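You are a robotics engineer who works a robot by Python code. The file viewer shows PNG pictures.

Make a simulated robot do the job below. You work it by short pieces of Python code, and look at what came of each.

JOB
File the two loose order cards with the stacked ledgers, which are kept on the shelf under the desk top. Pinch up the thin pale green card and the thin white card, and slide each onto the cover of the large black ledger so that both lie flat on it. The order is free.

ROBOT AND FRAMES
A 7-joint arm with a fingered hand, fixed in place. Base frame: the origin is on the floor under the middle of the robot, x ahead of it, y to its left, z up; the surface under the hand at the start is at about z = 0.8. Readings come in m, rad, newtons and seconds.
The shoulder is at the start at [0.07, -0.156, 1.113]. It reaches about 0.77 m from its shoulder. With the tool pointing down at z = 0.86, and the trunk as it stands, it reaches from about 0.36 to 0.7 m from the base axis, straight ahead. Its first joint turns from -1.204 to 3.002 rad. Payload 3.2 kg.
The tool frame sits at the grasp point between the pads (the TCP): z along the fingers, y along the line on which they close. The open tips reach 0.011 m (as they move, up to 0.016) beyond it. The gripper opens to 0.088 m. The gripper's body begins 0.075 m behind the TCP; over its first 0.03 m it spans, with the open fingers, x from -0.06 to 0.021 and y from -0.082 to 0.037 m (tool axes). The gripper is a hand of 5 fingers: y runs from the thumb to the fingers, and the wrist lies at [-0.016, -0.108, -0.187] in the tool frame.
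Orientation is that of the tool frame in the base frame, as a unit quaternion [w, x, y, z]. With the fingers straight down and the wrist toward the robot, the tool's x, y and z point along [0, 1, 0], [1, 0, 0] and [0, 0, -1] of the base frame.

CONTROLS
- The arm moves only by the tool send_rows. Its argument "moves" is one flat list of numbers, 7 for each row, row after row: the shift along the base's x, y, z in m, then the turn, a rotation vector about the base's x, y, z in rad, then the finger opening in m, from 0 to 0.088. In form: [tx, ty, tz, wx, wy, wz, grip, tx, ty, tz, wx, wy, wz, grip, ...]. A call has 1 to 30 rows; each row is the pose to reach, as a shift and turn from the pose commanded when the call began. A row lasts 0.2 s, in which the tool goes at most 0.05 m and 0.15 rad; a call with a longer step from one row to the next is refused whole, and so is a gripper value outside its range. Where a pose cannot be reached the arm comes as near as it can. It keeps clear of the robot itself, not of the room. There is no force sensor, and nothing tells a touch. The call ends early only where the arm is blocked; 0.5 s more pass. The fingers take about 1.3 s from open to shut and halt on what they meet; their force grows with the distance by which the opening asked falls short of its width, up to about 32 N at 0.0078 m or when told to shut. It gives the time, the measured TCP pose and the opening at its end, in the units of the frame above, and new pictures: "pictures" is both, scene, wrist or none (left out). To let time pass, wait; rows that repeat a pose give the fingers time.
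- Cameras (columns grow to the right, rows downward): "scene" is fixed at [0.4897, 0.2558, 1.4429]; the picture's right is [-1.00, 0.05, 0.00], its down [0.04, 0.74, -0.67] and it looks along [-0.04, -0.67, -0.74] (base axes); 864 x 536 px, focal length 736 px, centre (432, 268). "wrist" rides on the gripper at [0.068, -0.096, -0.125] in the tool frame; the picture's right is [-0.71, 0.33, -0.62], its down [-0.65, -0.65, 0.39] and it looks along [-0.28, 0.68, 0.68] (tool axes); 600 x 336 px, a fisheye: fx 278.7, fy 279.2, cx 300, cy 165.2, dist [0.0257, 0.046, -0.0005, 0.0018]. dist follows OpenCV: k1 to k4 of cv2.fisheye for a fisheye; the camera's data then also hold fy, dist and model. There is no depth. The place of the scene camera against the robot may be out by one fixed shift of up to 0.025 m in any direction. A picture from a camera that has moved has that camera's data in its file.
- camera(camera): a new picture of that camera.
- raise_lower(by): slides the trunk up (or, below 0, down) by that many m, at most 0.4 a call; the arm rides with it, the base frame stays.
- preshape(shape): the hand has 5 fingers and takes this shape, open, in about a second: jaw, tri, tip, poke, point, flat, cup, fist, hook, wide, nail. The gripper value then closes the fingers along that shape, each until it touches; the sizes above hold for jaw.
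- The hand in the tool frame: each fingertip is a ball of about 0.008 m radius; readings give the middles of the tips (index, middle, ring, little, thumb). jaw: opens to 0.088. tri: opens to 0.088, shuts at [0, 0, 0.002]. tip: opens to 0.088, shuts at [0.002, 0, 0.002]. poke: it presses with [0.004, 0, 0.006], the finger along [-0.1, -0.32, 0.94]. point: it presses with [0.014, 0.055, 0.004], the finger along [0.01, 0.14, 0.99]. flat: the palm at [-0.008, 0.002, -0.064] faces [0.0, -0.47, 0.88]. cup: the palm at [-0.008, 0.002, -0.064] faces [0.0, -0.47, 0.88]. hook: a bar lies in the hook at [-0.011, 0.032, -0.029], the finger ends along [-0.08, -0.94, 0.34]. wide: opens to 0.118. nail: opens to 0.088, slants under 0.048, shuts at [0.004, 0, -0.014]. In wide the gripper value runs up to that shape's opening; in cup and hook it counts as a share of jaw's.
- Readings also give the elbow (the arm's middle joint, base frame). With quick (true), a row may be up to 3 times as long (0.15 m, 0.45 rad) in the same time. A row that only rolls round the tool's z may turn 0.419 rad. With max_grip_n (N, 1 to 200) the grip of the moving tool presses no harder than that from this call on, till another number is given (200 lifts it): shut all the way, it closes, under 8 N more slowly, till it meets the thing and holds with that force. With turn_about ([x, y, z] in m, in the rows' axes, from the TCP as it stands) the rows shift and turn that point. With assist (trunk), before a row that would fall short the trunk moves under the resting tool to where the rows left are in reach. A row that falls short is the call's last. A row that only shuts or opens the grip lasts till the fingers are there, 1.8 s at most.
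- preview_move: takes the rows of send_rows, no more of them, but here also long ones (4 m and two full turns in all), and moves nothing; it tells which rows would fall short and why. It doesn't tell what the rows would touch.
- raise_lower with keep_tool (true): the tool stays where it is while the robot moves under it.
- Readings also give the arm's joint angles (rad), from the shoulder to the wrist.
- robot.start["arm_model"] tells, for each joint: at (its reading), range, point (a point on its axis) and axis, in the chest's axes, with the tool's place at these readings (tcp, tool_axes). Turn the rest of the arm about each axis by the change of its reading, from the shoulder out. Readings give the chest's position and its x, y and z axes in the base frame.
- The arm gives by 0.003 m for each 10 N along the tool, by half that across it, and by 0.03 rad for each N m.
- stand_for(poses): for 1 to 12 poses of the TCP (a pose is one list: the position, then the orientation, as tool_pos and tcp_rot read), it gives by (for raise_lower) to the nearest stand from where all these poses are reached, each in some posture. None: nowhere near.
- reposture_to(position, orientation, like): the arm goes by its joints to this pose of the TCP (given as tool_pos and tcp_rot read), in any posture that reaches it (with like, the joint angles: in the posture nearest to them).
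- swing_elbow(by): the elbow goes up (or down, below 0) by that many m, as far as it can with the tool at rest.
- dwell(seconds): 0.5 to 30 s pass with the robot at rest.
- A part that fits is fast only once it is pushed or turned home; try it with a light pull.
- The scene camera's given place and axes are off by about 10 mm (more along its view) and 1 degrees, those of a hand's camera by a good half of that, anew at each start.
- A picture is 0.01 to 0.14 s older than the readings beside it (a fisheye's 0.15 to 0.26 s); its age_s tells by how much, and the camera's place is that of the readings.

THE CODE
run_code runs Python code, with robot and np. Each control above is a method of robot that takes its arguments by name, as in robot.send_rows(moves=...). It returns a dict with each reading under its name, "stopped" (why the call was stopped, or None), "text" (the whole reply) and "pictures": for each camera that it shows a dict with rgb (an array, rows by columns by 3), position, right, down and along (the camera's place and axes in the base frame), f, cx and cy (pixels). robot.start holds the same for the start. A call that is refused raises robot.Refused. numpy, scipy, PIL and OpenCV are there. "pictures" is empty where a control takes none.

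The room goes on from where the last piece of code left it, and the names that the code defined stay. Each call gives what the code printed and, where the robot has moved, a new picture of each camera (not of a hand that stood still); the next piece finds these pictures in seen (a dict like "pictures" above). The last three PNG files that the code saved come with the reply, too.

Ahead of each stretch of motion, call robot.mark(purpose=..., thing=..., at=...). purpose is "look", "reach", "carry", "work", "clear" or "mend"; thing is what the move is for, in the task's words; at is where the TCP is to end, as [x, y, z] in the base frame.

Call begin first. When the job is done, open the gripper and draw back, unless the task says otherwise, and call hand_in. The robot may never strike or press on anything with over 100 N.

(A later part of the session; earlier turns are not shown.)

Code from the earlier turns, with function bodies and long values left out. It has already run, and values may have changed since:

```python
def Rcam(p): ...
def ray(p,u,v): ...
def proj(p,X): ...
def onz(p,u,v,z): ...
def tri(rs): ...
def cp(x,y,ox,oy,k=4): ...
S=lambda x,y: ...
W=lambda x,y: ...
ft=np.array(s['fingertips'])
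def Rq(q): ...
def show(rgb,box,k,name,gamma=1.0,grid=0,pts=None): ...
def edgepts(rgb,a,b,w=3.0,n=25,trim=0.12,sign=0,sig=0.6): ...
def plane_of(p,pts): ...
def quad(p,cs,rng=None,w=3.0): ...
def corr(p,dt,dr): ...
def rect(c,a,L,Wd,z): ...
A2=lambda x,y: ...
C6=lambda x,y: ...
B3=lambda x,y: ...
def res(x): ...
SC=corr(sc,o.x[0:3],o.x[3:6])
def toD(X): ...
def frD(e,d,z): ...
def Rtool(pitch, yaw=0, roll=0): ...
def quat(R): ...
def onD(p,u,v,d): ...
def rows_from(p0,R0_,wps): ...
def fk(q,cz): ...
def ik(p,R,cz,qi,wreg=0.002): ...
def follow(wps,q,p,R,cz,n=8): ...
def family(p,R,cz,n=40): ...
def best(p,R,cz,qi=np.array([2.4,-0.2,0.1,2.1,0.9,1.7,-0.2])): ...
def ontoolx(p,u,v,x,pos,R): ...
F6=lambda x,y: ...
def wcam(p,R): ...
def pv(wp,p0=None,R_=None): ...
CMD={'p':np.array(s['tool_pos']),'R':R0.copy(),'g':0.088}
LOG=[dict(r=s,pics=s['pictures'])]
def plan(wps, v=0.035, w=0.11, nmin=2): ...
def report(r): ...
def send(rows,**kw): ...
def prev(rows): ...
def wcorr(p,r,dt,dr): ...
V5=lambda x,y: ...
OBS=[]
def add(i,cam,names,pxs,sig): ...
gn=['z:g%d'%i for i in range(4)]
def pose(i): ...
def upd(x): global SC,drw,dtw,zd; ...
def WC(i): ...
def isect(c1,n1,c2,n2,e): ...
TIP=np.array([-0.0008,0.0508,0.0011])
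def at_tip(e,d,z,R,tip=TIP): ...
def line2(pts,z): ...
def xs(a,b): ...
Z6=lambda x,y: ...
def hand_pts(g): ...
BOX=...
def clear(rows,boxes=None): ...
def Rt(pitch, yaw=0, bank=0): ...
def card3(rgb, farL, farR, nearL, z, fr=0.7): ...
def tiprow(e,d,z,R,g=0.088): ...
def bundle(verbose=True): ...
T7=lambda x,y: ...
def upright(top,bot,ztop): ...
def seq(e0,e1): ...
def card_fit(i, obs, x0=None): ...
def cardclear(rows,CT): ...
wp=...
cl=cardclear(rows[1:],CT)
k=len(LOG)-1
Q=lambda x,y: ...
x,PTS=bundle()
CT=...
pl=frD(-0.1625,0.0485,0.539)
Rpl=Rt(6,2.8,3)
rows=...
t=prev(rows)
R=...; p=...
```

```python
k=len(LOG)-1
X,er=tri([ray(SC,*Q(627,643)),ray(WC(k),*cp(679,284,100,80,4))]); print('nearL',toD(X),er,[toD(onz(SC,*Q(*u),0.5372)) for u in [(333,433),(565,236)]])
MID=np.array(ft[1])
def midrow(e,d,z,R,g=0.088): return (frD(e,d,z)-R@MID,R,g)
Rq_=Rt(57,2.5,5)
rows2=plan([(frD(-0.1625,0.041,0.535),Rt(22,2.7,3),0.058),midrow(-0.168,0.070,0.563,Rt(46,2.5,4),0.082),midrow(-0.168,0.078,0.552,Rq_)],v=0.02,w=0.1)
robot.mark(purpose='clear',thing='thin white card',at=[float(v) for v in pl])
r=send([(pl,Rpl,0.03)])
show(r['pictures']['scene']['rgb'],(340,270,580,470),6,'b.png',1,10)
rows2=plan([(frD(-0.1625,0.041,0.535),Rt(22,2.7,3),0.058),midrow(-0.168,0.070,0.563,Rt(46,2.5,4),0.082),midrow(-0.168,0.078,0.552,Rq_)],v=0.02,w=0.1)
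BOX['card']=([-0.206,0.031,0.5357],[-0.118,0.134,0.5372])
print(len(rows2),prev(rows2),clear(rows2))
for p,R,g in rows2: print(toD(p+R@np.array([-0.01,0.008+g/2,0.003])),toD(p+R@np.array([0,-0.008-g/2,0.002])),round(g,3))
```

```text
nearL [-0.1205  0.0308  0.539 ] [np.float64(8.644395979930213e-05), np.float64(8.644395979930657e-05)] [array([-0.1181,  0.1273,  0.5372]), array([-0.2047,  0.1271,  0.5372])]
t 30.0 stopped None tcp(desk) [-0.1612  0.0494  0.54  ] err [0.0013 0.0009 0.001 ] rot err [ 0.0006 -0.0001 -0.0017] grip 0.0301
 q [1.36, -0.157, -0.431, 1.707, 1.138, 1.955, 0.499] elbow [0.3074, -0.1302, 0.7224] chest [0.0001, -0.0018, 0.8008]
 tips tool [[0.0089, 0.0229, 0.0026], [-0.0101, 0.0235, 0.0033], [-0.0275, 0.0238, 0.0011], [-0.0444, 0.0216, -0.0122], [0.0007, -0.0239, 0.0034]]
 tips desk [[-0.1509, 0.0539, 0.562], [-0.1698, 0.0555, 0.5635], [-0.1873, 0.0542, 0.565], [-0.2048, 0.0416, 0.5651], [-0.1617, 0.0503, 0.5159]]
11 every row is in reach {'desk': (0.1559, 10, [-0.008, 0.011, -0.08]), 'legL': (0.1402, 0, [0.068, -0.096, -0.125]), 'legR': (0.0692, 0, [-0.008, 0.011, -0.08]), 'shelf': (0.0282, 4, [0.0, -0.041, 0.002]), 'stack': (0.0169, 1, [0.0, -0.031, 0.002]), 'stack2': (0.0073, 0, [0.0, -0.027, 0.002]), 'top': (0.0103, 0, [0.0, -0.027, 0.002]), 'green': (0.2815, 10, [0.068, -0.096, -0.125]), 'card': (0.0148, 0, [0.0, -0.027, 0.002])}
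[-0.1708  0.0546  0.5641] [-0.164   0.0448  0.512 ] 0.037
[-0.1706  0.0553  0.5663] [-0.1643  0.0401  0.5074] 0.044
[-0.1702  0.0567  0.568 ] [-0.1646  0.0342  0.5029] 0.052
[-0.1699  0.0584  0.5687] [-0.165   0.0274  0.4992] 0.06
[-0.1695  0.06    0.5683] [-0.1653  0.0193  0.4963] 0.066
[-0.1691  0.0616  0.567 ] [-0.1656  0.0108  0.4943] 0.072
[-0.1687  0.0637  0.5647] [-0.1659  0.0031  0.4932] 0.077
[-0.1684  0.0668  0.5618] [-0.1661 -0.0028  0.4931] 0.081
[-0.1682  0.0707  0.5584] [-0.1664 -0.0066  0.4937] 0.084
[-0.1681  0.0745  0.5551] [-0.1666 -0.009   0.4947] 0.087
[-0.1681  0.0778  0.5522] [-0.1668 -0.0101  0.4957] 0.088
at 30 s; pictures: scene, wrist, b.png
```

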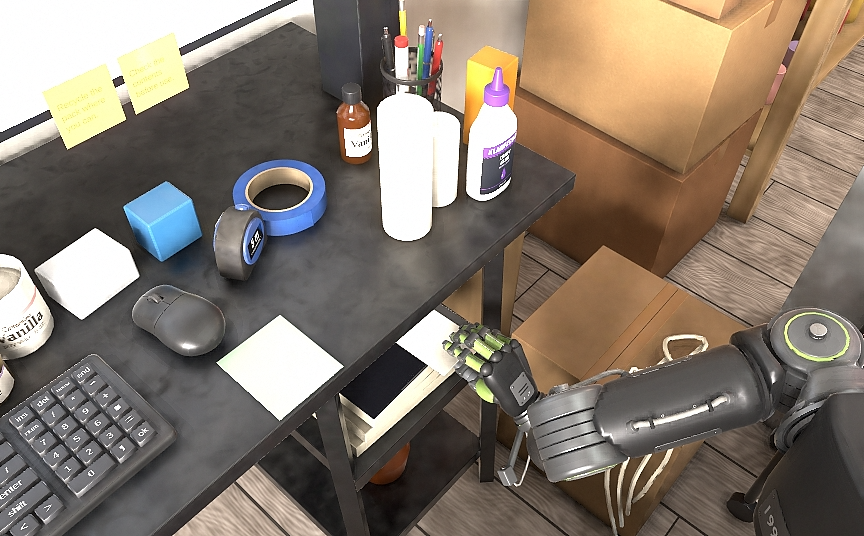

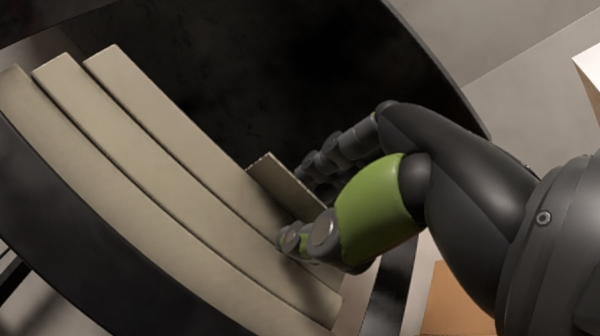

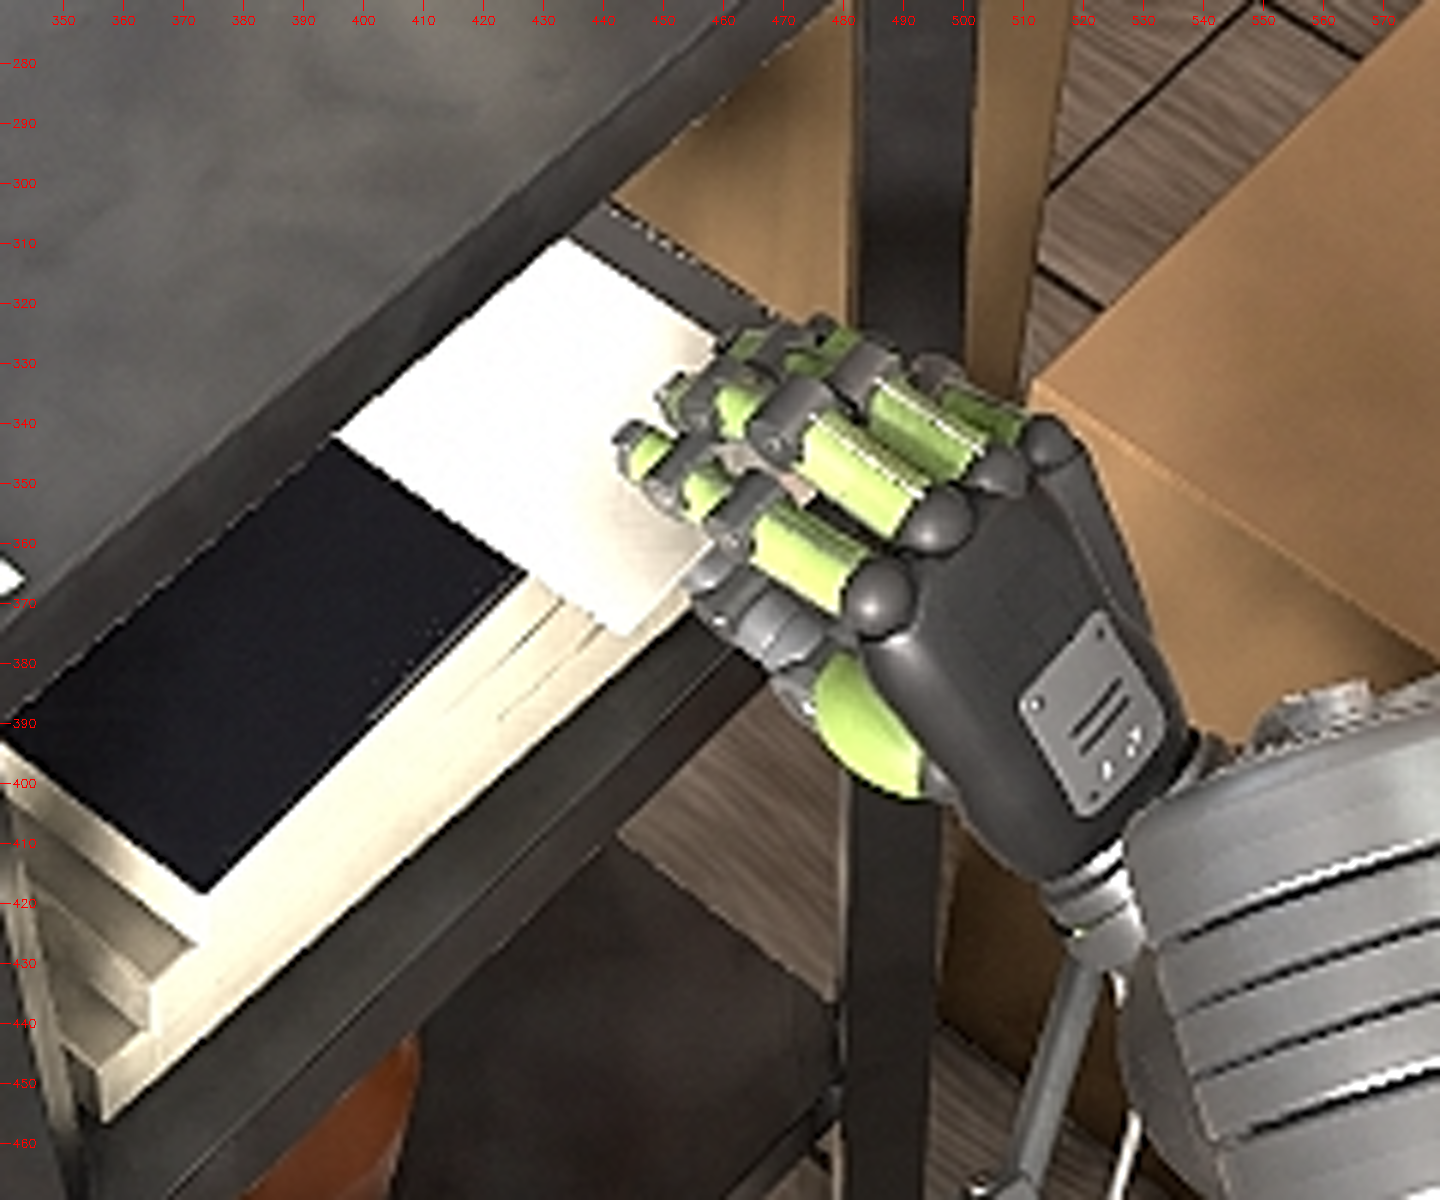

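```python
print(toD(onz(SC,*Q(622,637),0.5372)))
rows=plan([(frD(-0.1625,0.041,0.535),Rt(22,2.7,3),0.058),midrow(-0.168,0.070,0.563,Rt(46,2.5,4),0.084),midrow(-0.168,0.078,0.552,Rq_)],v=0.02,w=0.1)
rows+=[midrow(-0.168,0.078,0.546,Rq_),midrow(-0.168,0.078,0.5418,Rq_)]
robot.mark(purpose='reach',thing='thin white card',at=[float(v) for v in rows[-1][0]])
r=send(rows)
show(r['pictures']['scene']['rgb'],(340,270,580,470),6,'b.png',1,10)
show(r['pictures']['wrist']['rgb'],(100,40,420,336),4,'a.png',0.6,20)
```

```text
[-0.1218  0.0336  0.5372]
t 33.1 stopped None tcp(desk) [-0.1623  0.0321  0.5181] err [ 0.0001 -0.0002  0.0027] rot err [-0.0059  0.0026 -0.0031] grip 0.0871
 q [2.091, -0.141, -0.344, 2.337, 0.518, 1.185, 0.358] elbow [0.2999, -0.1299, 0.8995] chest [0.0006, -0.0015, 0.7975]
 tips tool [[0.009, 0.0492, -0.0011], [-0.01, 0.0528, 0.0033], [-0.0272, 0.0499, 0.0004], [-0.0442, 0.0464, -0.0197], [0.0003, -0.0536, 0.0039]]
 tips desk [[-0.1493, 0.0721, 0.5452], [-0.1681, 0.0782, 0.5451], [-0.1854, 0.0749, 0.5474], [-0.2016, 0.0616, 0.5637], [-0.1664, -0.0104, 0.4855]]
at 33 s; pictures: scene, wrist, b.png, a.png
```

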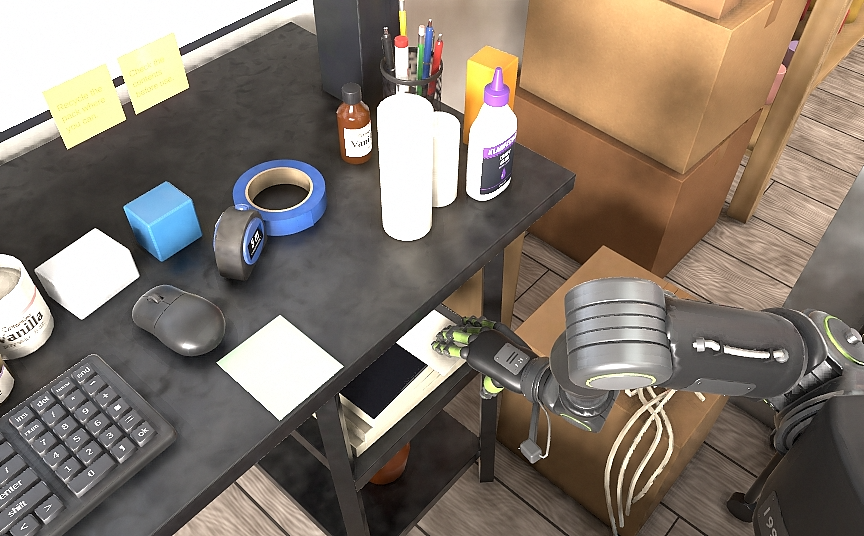

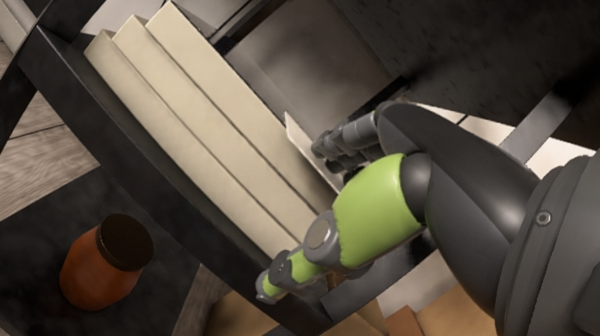

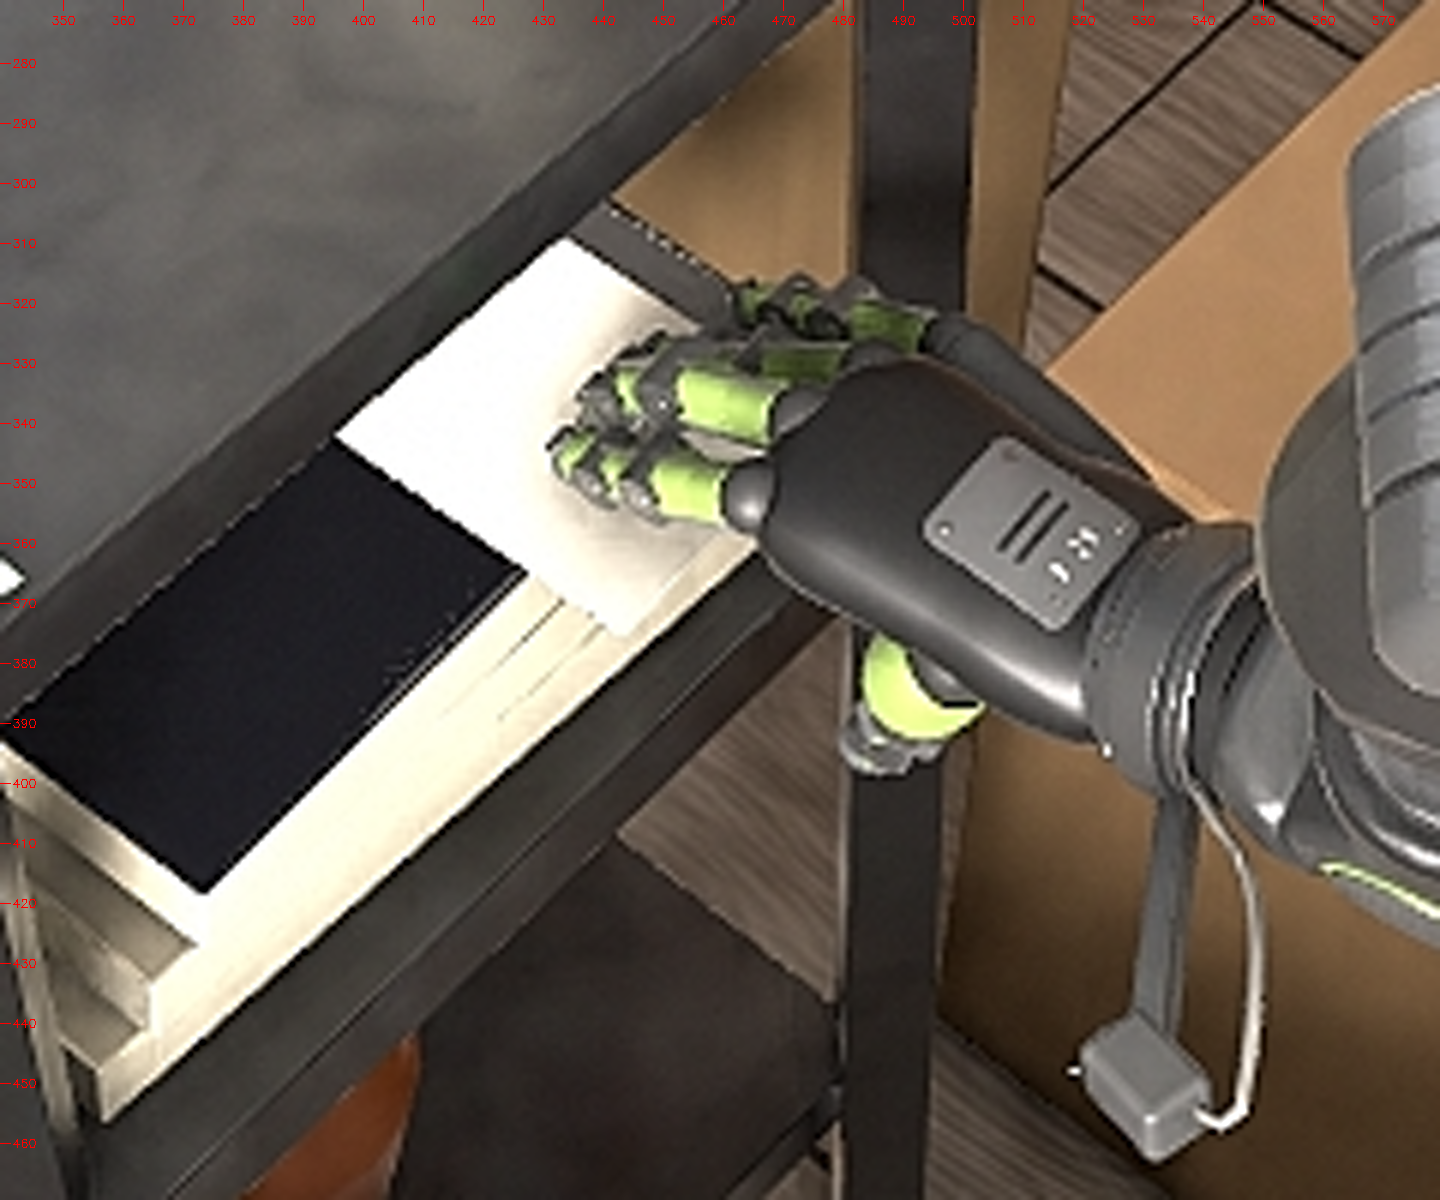

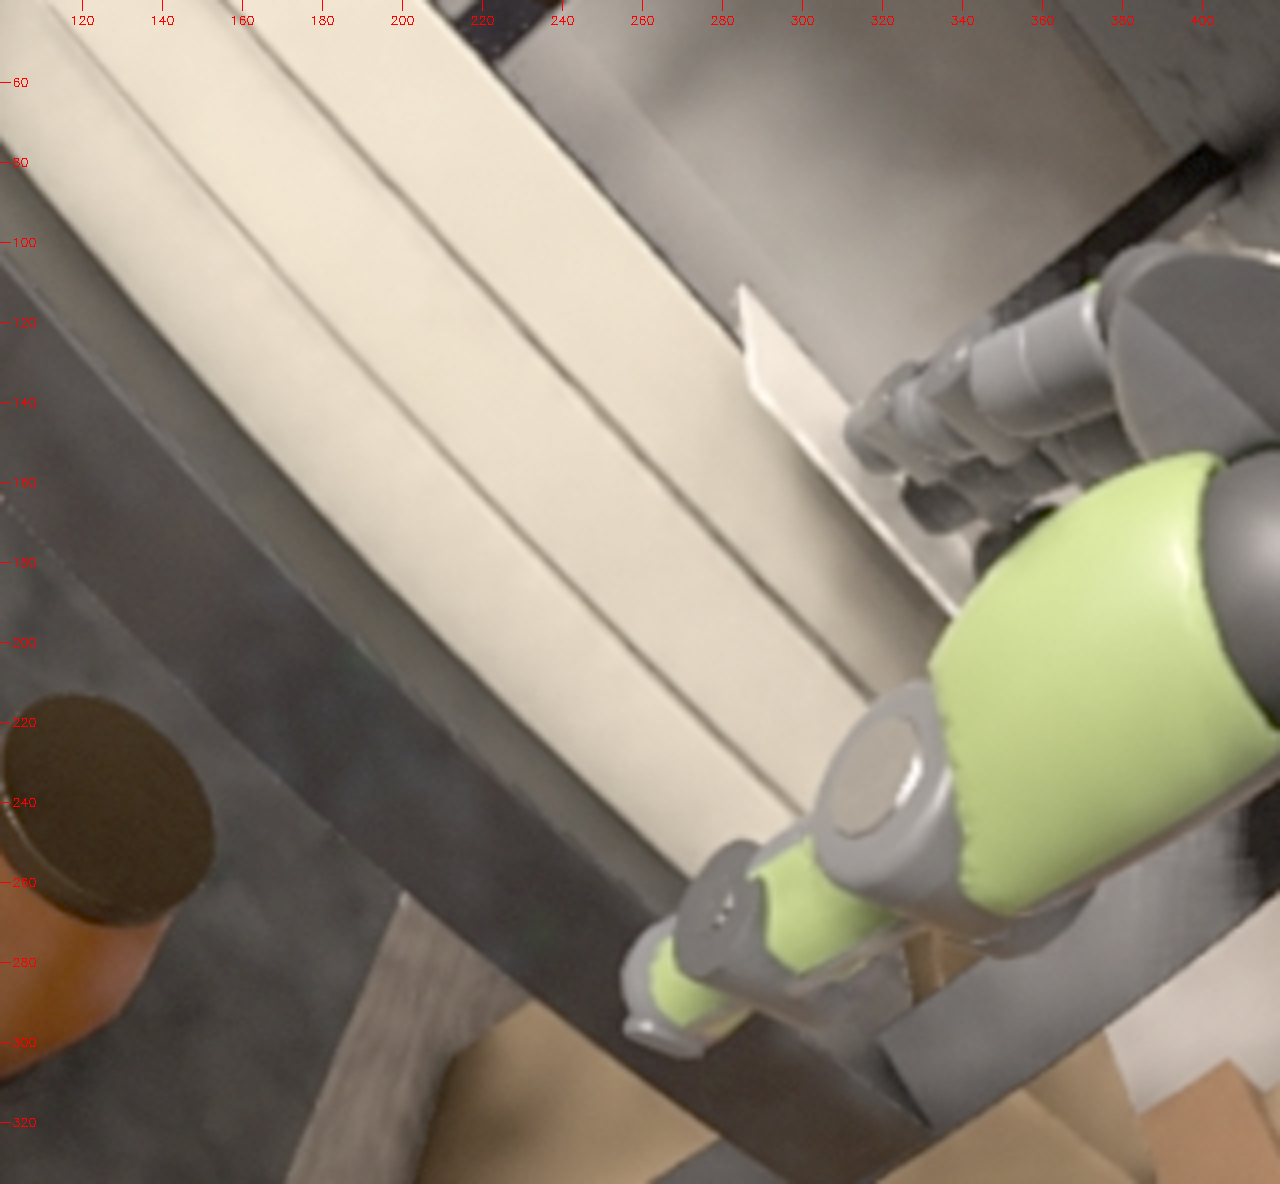

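```python
rows=plan([midrow(-0.1678,0.082,0.5426,Rq_),midrow(-0.1663,0.121,0.5426,Rq_)],v=0.010)
del BOX['card']
print(len(rows),prev(rows),clear(rows))
robot.mark(purpose='work',thing='thin white card',at=[float(v) for v in rows[-1][0]])
r=send(rows)
show(r['pictures']['scene']['rgb'],(340,270,580,470),6,'b.png',1,10)
show(r['pictures']['wrist']['rgb'],(100,0,420,336),4,'a.png',0.6,20)
```

```text
5 every row is in reach {'desk': (0.1653, 4, [-0.008, 0.011, -0.08]), 'legL': (0.1215, 4, [0.068, -0.096, -0.125]), 'legR': (0.0719, 0, [-0.008, 0.011, -0.08]), 'shelf': (0.0158, 4, [0.0, -0.052, 0.002]), 'stack': (0.0137, 4, [0.0, -0.052, 0.002]), 'stack2': (0.0191, 4, [0.0, -0.052, 0.002]), 'top': (0.0221, 4, [0.0, -0.052, 0.002]), 'green': (0.2733, 4, [0.068, -0.096, -0.125])}
t 34.6 stopped None tcp(desk) [-0.159   0.075   0.5193] err [ 0.0017 -0.0002  0.0031] rot err [-0.0059  0.0026 -0.0031] grip 0.0871
 q [2.072, -0.094, -0.421, 2.199, 0.452, 1.08, 0.335] elbow [0.301, -0.1432, 0.8953] chest [0.0007, -0.0016, 0.7974]
 tips tool [[0.0091, 0.0509, -0.0016], [-0.0103, 0.0519, 0.0033], [-0.0272, 0.0499, 0.0004], [-0.0442, 0.0464, -0.0197], [0.0003, -0.0536, 0.0039]]
 tips desk [[-0.1458, 0.1161, 0.5477], [-0.1653, 0.1204, 0.5459], [-0.1821, 0.1178, 0.5486], [-0.1983, 0.1045, 0.5649], [-0.1632, 0.0325, 0.4867]]
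at 35 s; pictures: scene, wrist, b.png, a.png
```

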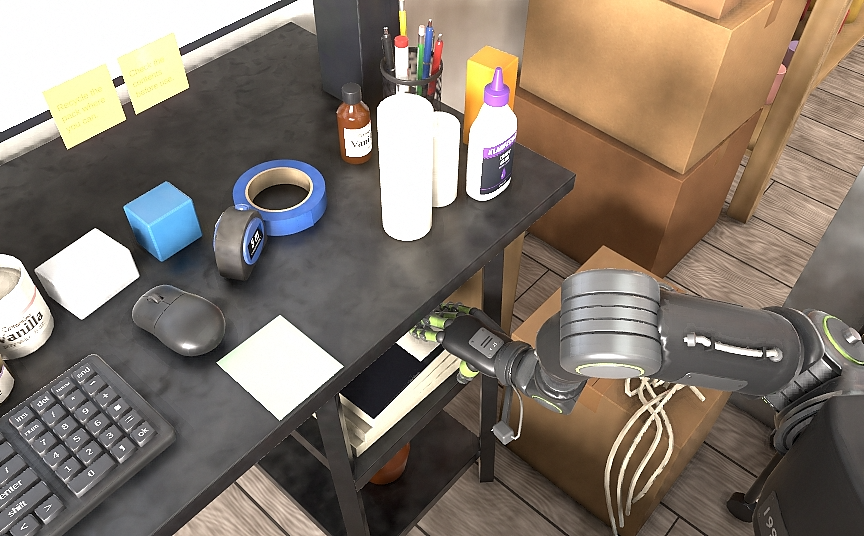

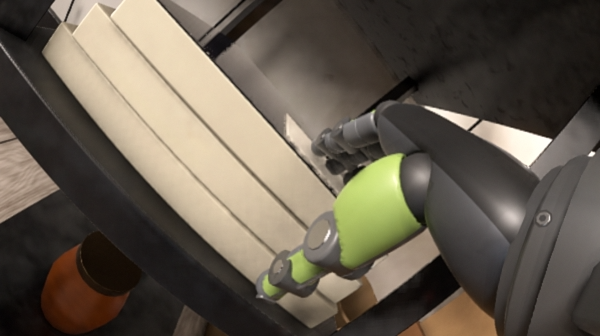

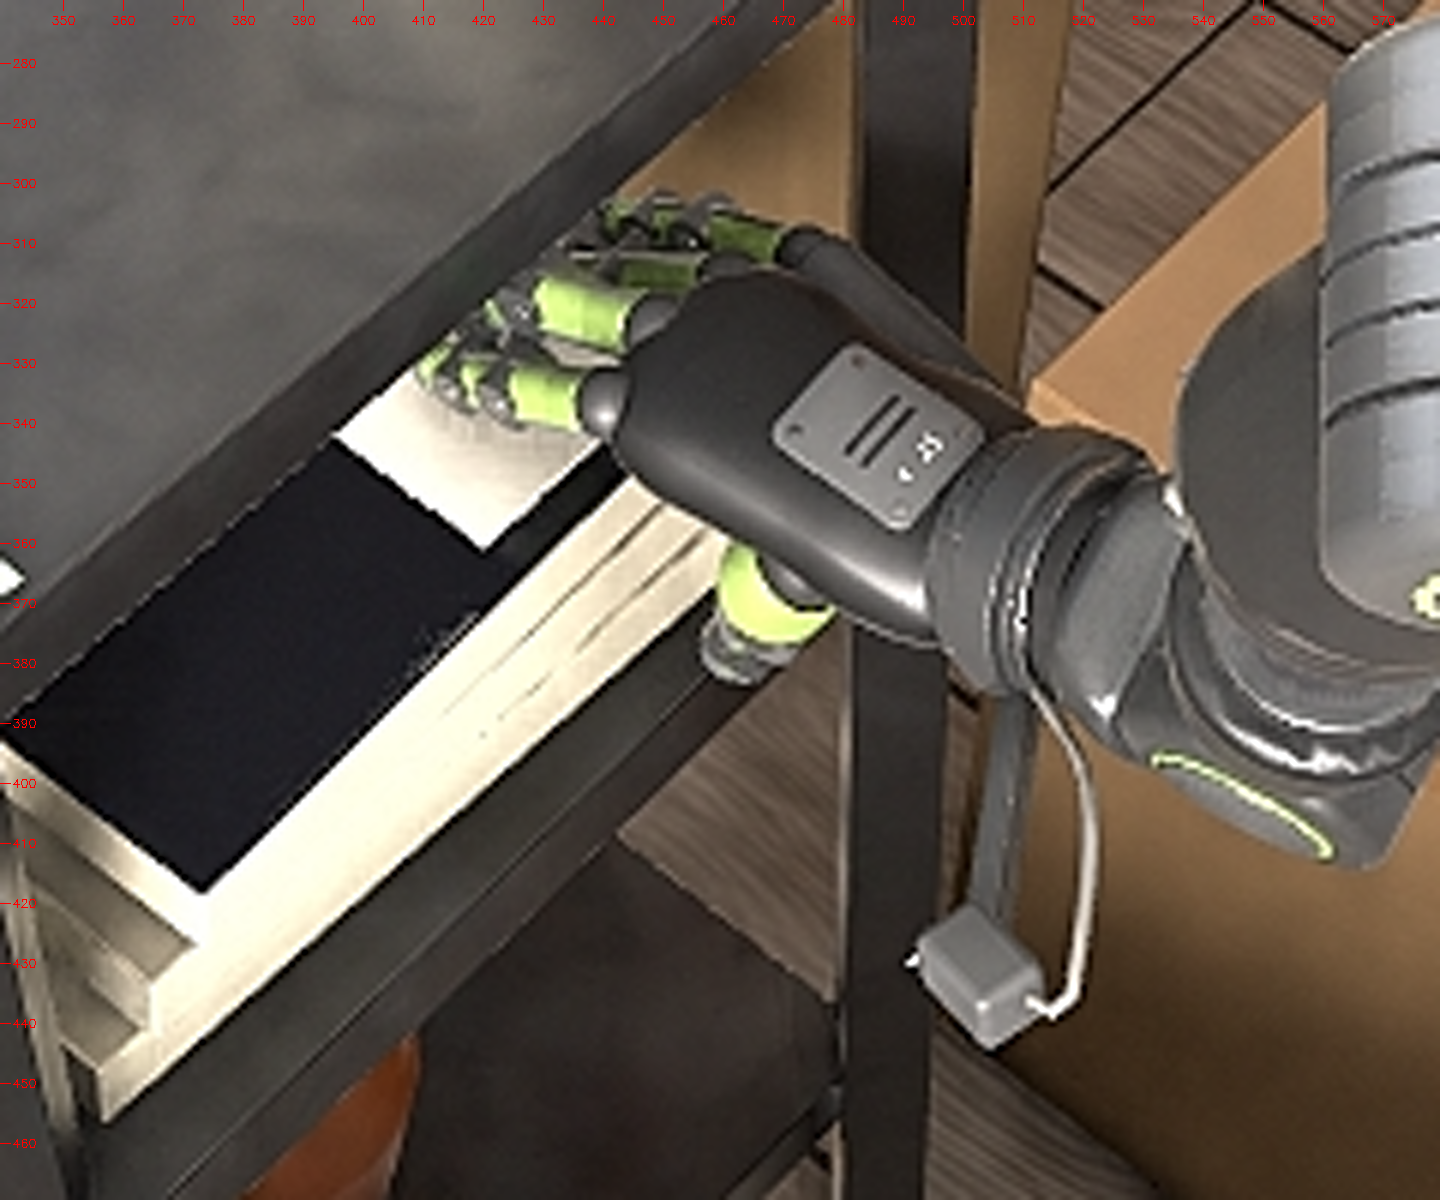

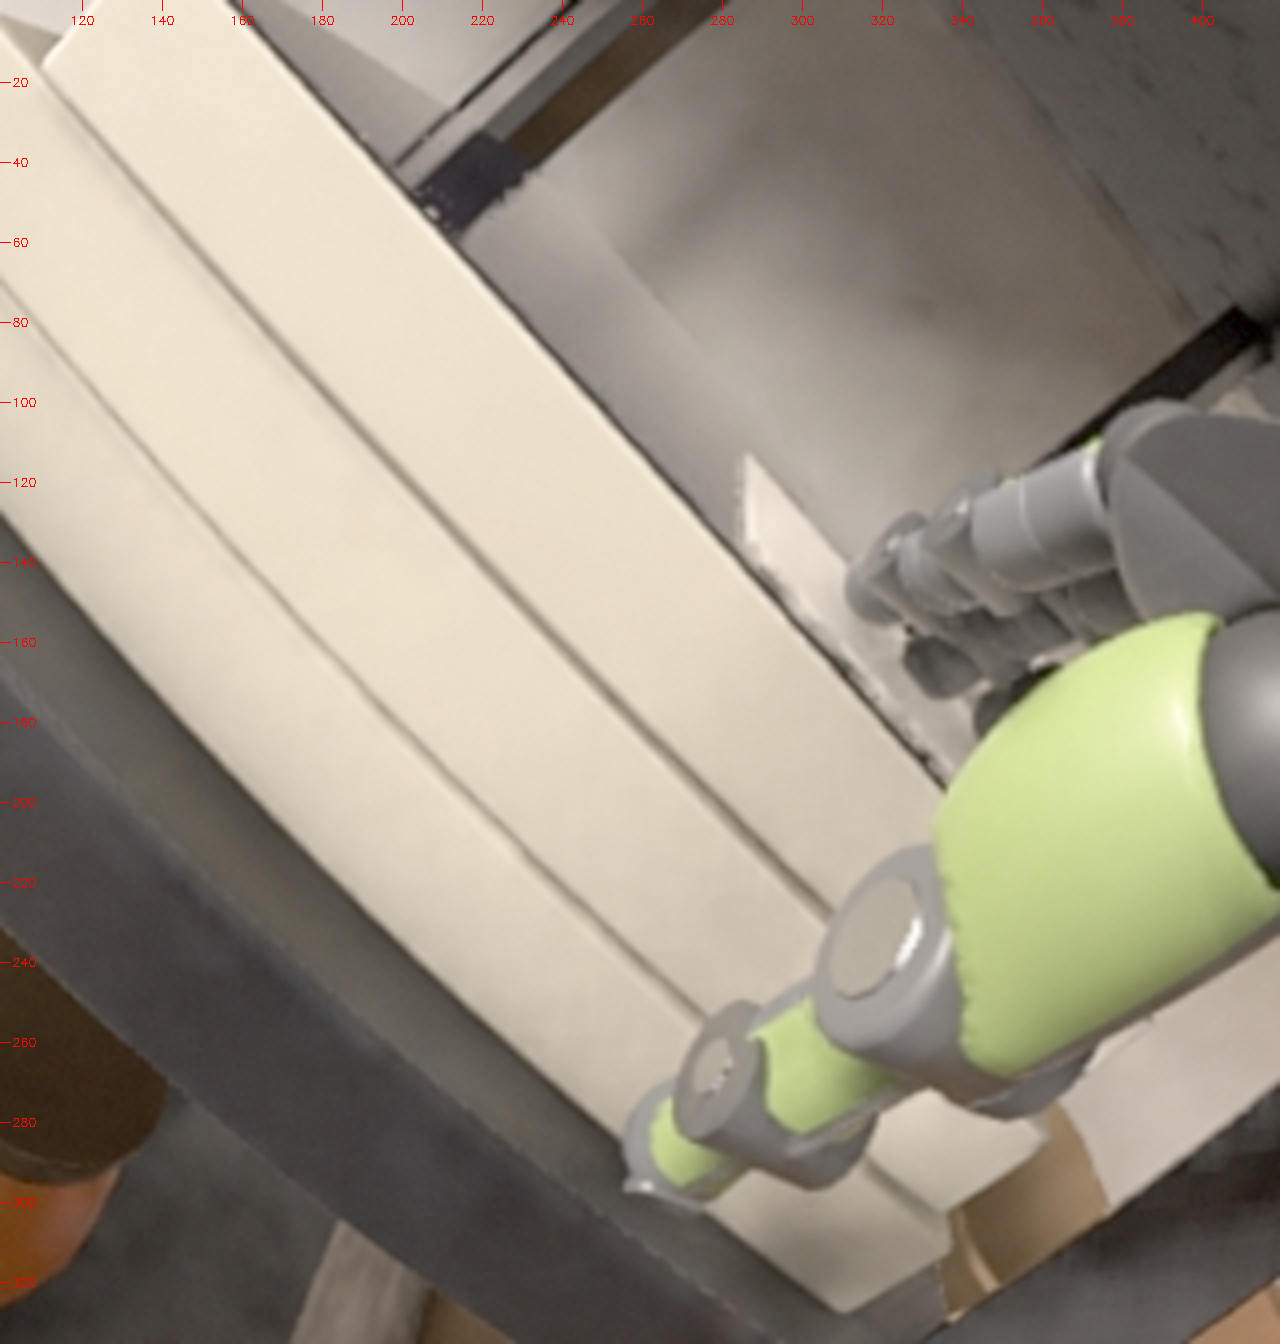

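```python
print('white nearL',toD(onz(SC,*Q(484,551),0.5372)))
_hp=hand_pts
def hand_pts(g):
    f=g/0.088; out=_hp(g)
    for xx,dz in ((0.009,-0.001),(-0.01,0.003),(-0.028,-0.001),(-0.045,-0.018)):
        out+=[(np.array([xx,0.008+0.044*f,dz]),0.009),(np.array([xx,0.03+0.024*f,dz-0.033]),0.011),(np.array([xx,0.026,-0.074]),0.012)]
    out+=[(np.array([-0.016,-0.01,-0.10]),0.03),(np.array([-0.016,-0.06,-0.135]),0.04),(np.array([-0.016,-0.108,-0.187]),0.055)]
    return out
gc=np.mean([toD(PTS[n]) for n in gn],0); print(gc)
Rg=Rt(41,0,2)
wp=[midrow(-0.166,0.119,0.556,Rq_),midrow(-0.13,0.075,0.585,Rt(50,-2,3)),midrow(-0.04,0.0,0.635,Rt(40,-8,2)),tiprow(0.06,-0.032,0.70,Rt(35,-8,2)),tiprow(0.112,-0.035,0.78,Rt(36,-5,2)),tiprow(0.121,-0.02,0.826,Rt(38,-2,2)),tiprow(0.1215,0.03,0.828,Rg),tiprow(0.1215,0.058,0.819,Rg)]
rows=plan(wp,v=0.035,w=0.1)
print(len(rows),prev(rows)); print(clear(rows[1:]))
for p,R,g in rows: print(toD(p+R@TIP),toD(p+R@ft[4]))
```

```text
white nearL [-0.1176  0.0752  0.5372]
[0.1186 0.0554 0.8008]
18 every row is in reach
{'desk': (0.0105, 16, [-0.01, 0.052, 0.003]), 'legL': (0.0152, 7, [0.009, 0.052, -0.001]), 'legR': (0.058, 0, [-0.045, 0.026, -0.074]), 'shelf': (0.0431, 0, [0.0, -0.052, 0.002]), 'stack': (0.0367, 0, [0.0, -0.052, 0.002]), 'stack2': (0.0348, 0, [0.0, -0.052, 0.002]), 'top': (0.0268, 0, [-0.01, 0.052, 0.003]), 'green': (0.009, 16, [-0.01, 0.052, 0.003])}
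[-0.1556  0.1149  0.56  ] [-0.1639  0.0297  0.5034]
[-0.1435  0.1003  0.5717] [-0.1489  0.0174  0.5114]
[-0.1245  0.0773  0.5829] [-0.1257 -0.0016  0.5172]
[-0.1058  0.057   0.595 ] [-0.1043 -0.0186  0.5256]
[-0.0834  0.0368  0.607 ] [-0.0794 -0.0352  0.534 ]
[-0.0583  0.0174  0.6196] [-0.0524 -0.051   0.5433]
[-0.0323 -0.0002  0.634 ] [-0.0258 -0.0654  0.5551]
[-0.0043 -0.0144  0.6515] [ 0.002  -0.0768  0.5702]
[ 0.0263 -0.0246  0.6716] [ 0.0322 -0.0842  0.5883]
[ 0.054  -0.0309  0.694 ] [ 0.0595 -0.089   0.6096]
[ 0.0769 -0.0352  0.7193] [ 0.0819 -0.0934  0.6349]
[ 0.0978 -0.0383  0.7486] [ 0.1017 -0.0971  0.6645]
[ 0.1115 -0.0355  0.7782] [ 0.114  -0.0951  0.6947]
[ 0.1174 -0.0275  0.8125] [ 0.1182 -0.0887  0.7301]
[ 0.1223 -0.0146  0.8268] [ 0.1214 -0.078   0.7461]
[0.122  0.0148 0.8279] [ 0.1198 -0.0513  0.7495]
[0.1215 0.0394 0.8267] [ 0.1189 -0.0273  0.7488]
[0.1215 0.058  0.819 ] [ 0.119  -0.0087  0.7411]
at 35 s; pictures: scene, wrist
```

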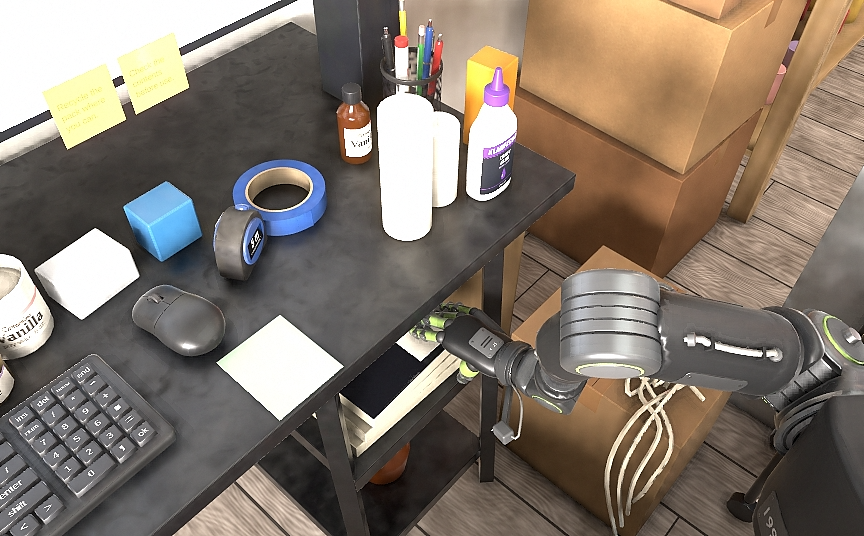

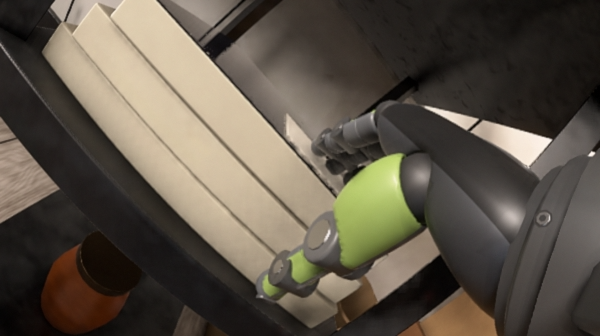

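```python
lift=[midrow(-0.1663,0.121,0.549,Rq_),midrow(-0.1663,0.120,0.556,Rq_)]
wp=[midrow(-0.135,0.075,0.585,Rt(50,-2,3)),midrow(-0.04,-0.008,0.635,Rt(40,-8,2)),tiprow(0.06,-0.042,0.70,Rt(35,-8,2)),tiprow(0.112,-0.042,0.78,Rt(36,-5,2)),tiprow(0.121,-0.024,0.829,Rt(38,-2,2)),tiprow(0.1215,0.03,0.829,Rg),tiprow(0.1215,0.060,0.818,Rg)]
robot.mark(purpose='clear',thing='thin white card',at=[float(v) for v in lift[-1][0]])
r=send(lift)
rows=plan(wp,v=0.035,w=0.1)
t=prev(rows); print(len(rows),t); print(clear(rows[1:]))
if t=='every row is in reach':
    robot.mark(purpose='reach',thing='thin pale green card',at=[float(v) for v in rows[-1][0]])
    r=send(rows)
    show(r['pictures']['scene']['rgb'],(190,270,500,490),4,'b.png',1,10)
```

```text
t 35.5 stopped None tcp(desk) [-0.1601  0.0729  0.5296] err [ 0.0005 -0.0014 -0.    ] rot err [ 0.0034  0.0015 -0.0027] grip 0.0879
 q [2.124, -0.106, -0.433, 2.234, 0.429, 1.054, 0.335] elbow [0.296, -0.1412, 0.908] chest [-0.0002, -0.0012, 0.797]
 tips tool [[0.0079, 0.0498, -0.002], [-0.0099, 0.051, 0.0038], [-0.0272, 0.0499, 0.0004], [-0.0442, 0.0464, -0.0197], [0.0003, -0.0536, 0.0039]]
 tips desk [[-0.1481, 0.1132, 0.5575], [-0.166, 0.1181, 0.5548], [-0.1832, 0.116, 0.5585], [-0.1994, 0.1028, 0.5749], [-0.1644, 0.0301, 0.4974]]
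18 every row is in reach
{'desk': (0.0095, 16, [-0.01, 0.052, 0.003]), 'legL': (0.0258, 6, [0.009, 0.052, -0.001]), 'legR': (0.0674, 0, [-0.045, 0.026, -0.074]), 'shelf': (0.0505, 0, [0.0, -0.052, 0.002]), 'stack': (0.0491, 0, [0.0, -0.052, 0.002]), 'stack2': (0.0477, 0, [0.0, -0.052, 0.002]), 'top': (0.0332, 0, [-0.01, 0.052, 0.003]), 'green': (0.008, 16, [-0.01, 0.052, 0.003])}
t 39.7 stopped None tcp(desk) [0.1228 0.0255 0.7803] err [ 0.0018 -0.0003 -0.0001] rot err [ 0.0015 -0.0024 -0.0007] grip 0.0876
 q [2.55, 0.044, 0.469, 1.768, 1.147, 1.403, -0.923] elbow [0.2288, -0.1548, 0.9938] chest [0.0008, 0.0003, 0.8015]
 tips tool [[0.0079, 0.0498, -0.002], [-0.0093, 0.052, 0.0035], [-0.0272, 0.0499, 0.0004], [-0.0442, 0.0464, -0.0197], [0.0003, -0.0536, 0.0039]]
 tips desk [[0.1321, 0.0568, 0.8188], [0.1148, 0.0624, 0.8175], [0.097, 0.0586, 0.8186], [0.0804, 0.0412, 0.8298], [0.1215, -0.0067, 0.7374]]
at 40 s; pictures: scene, wrist, b.png
```

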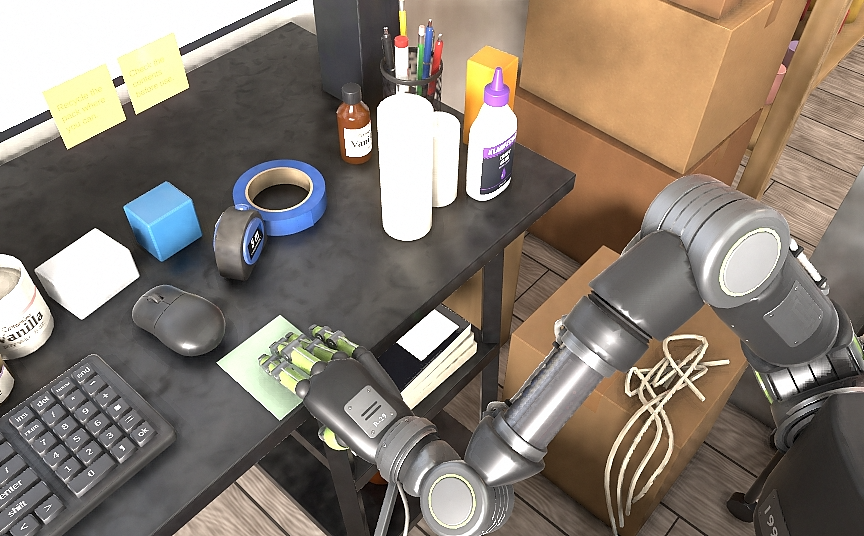

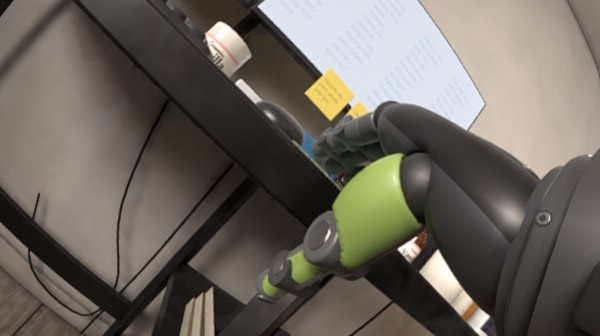

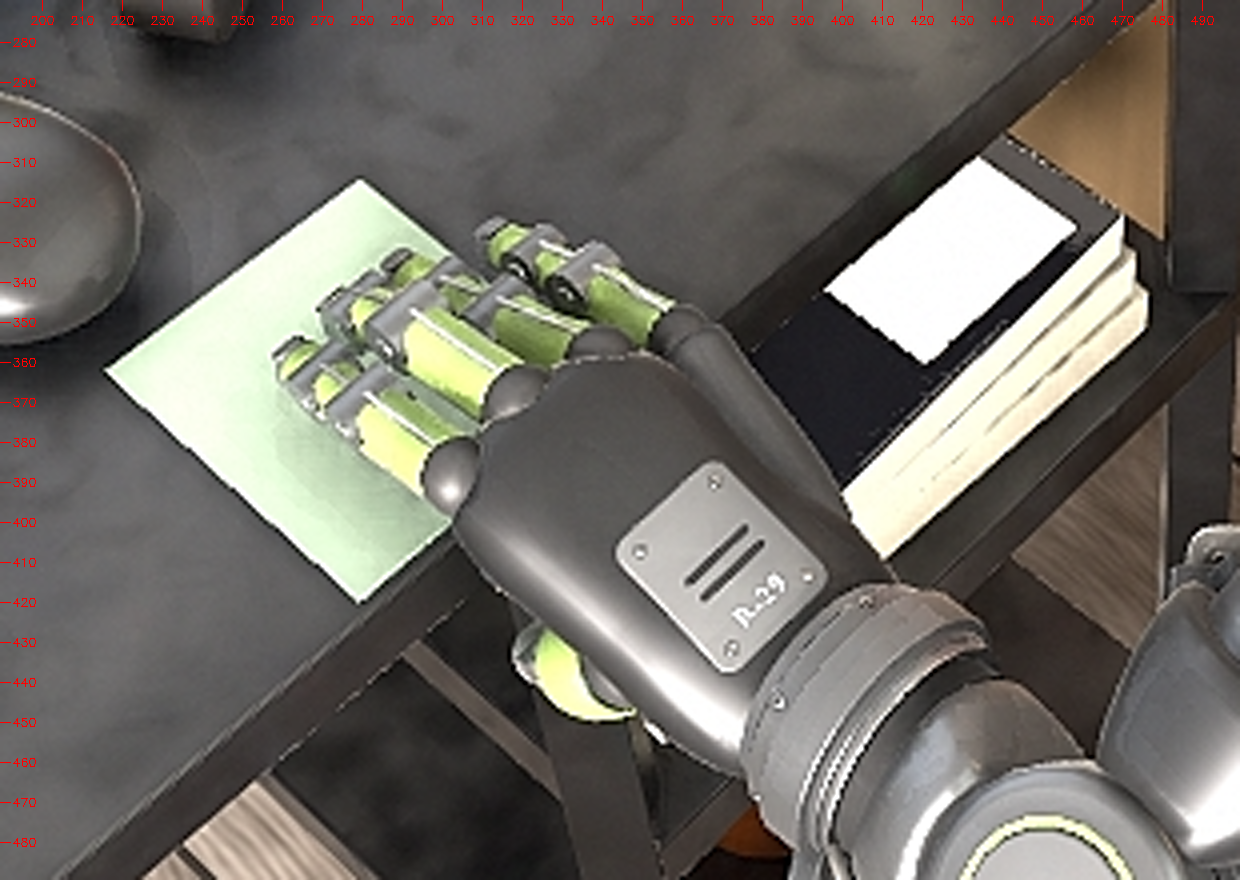

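```python
rows=[tiprow(0.1215,0.062,0.8115,Rg),tiprow(0.1215,0.062,0.807,Rg),tiprow(0.1215,0.062,0.8052,Rg)]
robot.mark(purpose='reach',thing='thin pale green card',at=[float(v) for v in rows[-1][0]])
r=send(rows)
dz=toD(np.array(r['tool_pos']))[2]-toD(CMD['p'])[2]
if dz>0.0008:
    rows=plan([tiprow(0.1205,0.023,0.8052,Rg)],v=0.010)
    robot.mark(purpose='work',thing='thin pale green card',at=[float(v) for v in rows[-1][0]])
    r=send(rows)
show(r['pictures']['scene']['rgb'],(200,300,400,470),7,'b.png',1,10)
```

```text
t 40.7 stopped None tcp(desk) [0.1234 0.028  0.7694] err [0.0024 0.0002 0.0018] rot err [-0.0041 -0.0028  0.0009] grip 0.088
 q [2.522, 0.035, 0.459, 1.766, 1.131, 1.408, -0.89] elbow [0.2346, -0.1512, 0.9878] chest [0.0005, 0.0003, 0.8016]
 tips tool [[0.0095, 0.0505, -0.0026], [-0.0099, 0.0537, 0.0028], [-0.0272, 0.0508, -0.0006], [-0.0442, 0.0464, -0.0197], [0.0003, -0.0536, 0.0039]]
 tips desk [[0.1344, 0.059, 0.809], [0.115, 0.0652, 0.8086], [0.0977, 0.0608, 0.8093], [0.0811, 0.0434, 0.819], [0.1221, -0.004, 0.7263]]
t 42.3 stopped None tcp(desk) [ 0.1209 -0.0123  0.7705] err [ 0.001  -0.0011  0.0029] rot err [-0.0065 -0.0018  0.0014] grip 0.0855
 q [2.567, 0.005, 0.531, 1.848, 1.19, 1.485, -0.864] elbow [0.2275, -0.1441, 0.9988] chest [0.0005, 0.0003, 0.8016]
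 tips tool [[0.0094, 0.0488, -0.0011], [-0.0093, 0.051, 0.0037], [-0.0272, 0.0508, -0.0006], [-0.0442, 0.0464, -0.0197], [0.0003, -0.0536, 0.0039]]
 tips desk [[0.1318, 0.0186, 0.8079], [0.113, 0.0237, 0.8071], [0.0952, 0.0204, 0.8104], [0.0786, 0.003, 0.8201], [0.1196, -0.0442, 0.7273]]
at 42 s; pictures: scene, wrist, b.png
```

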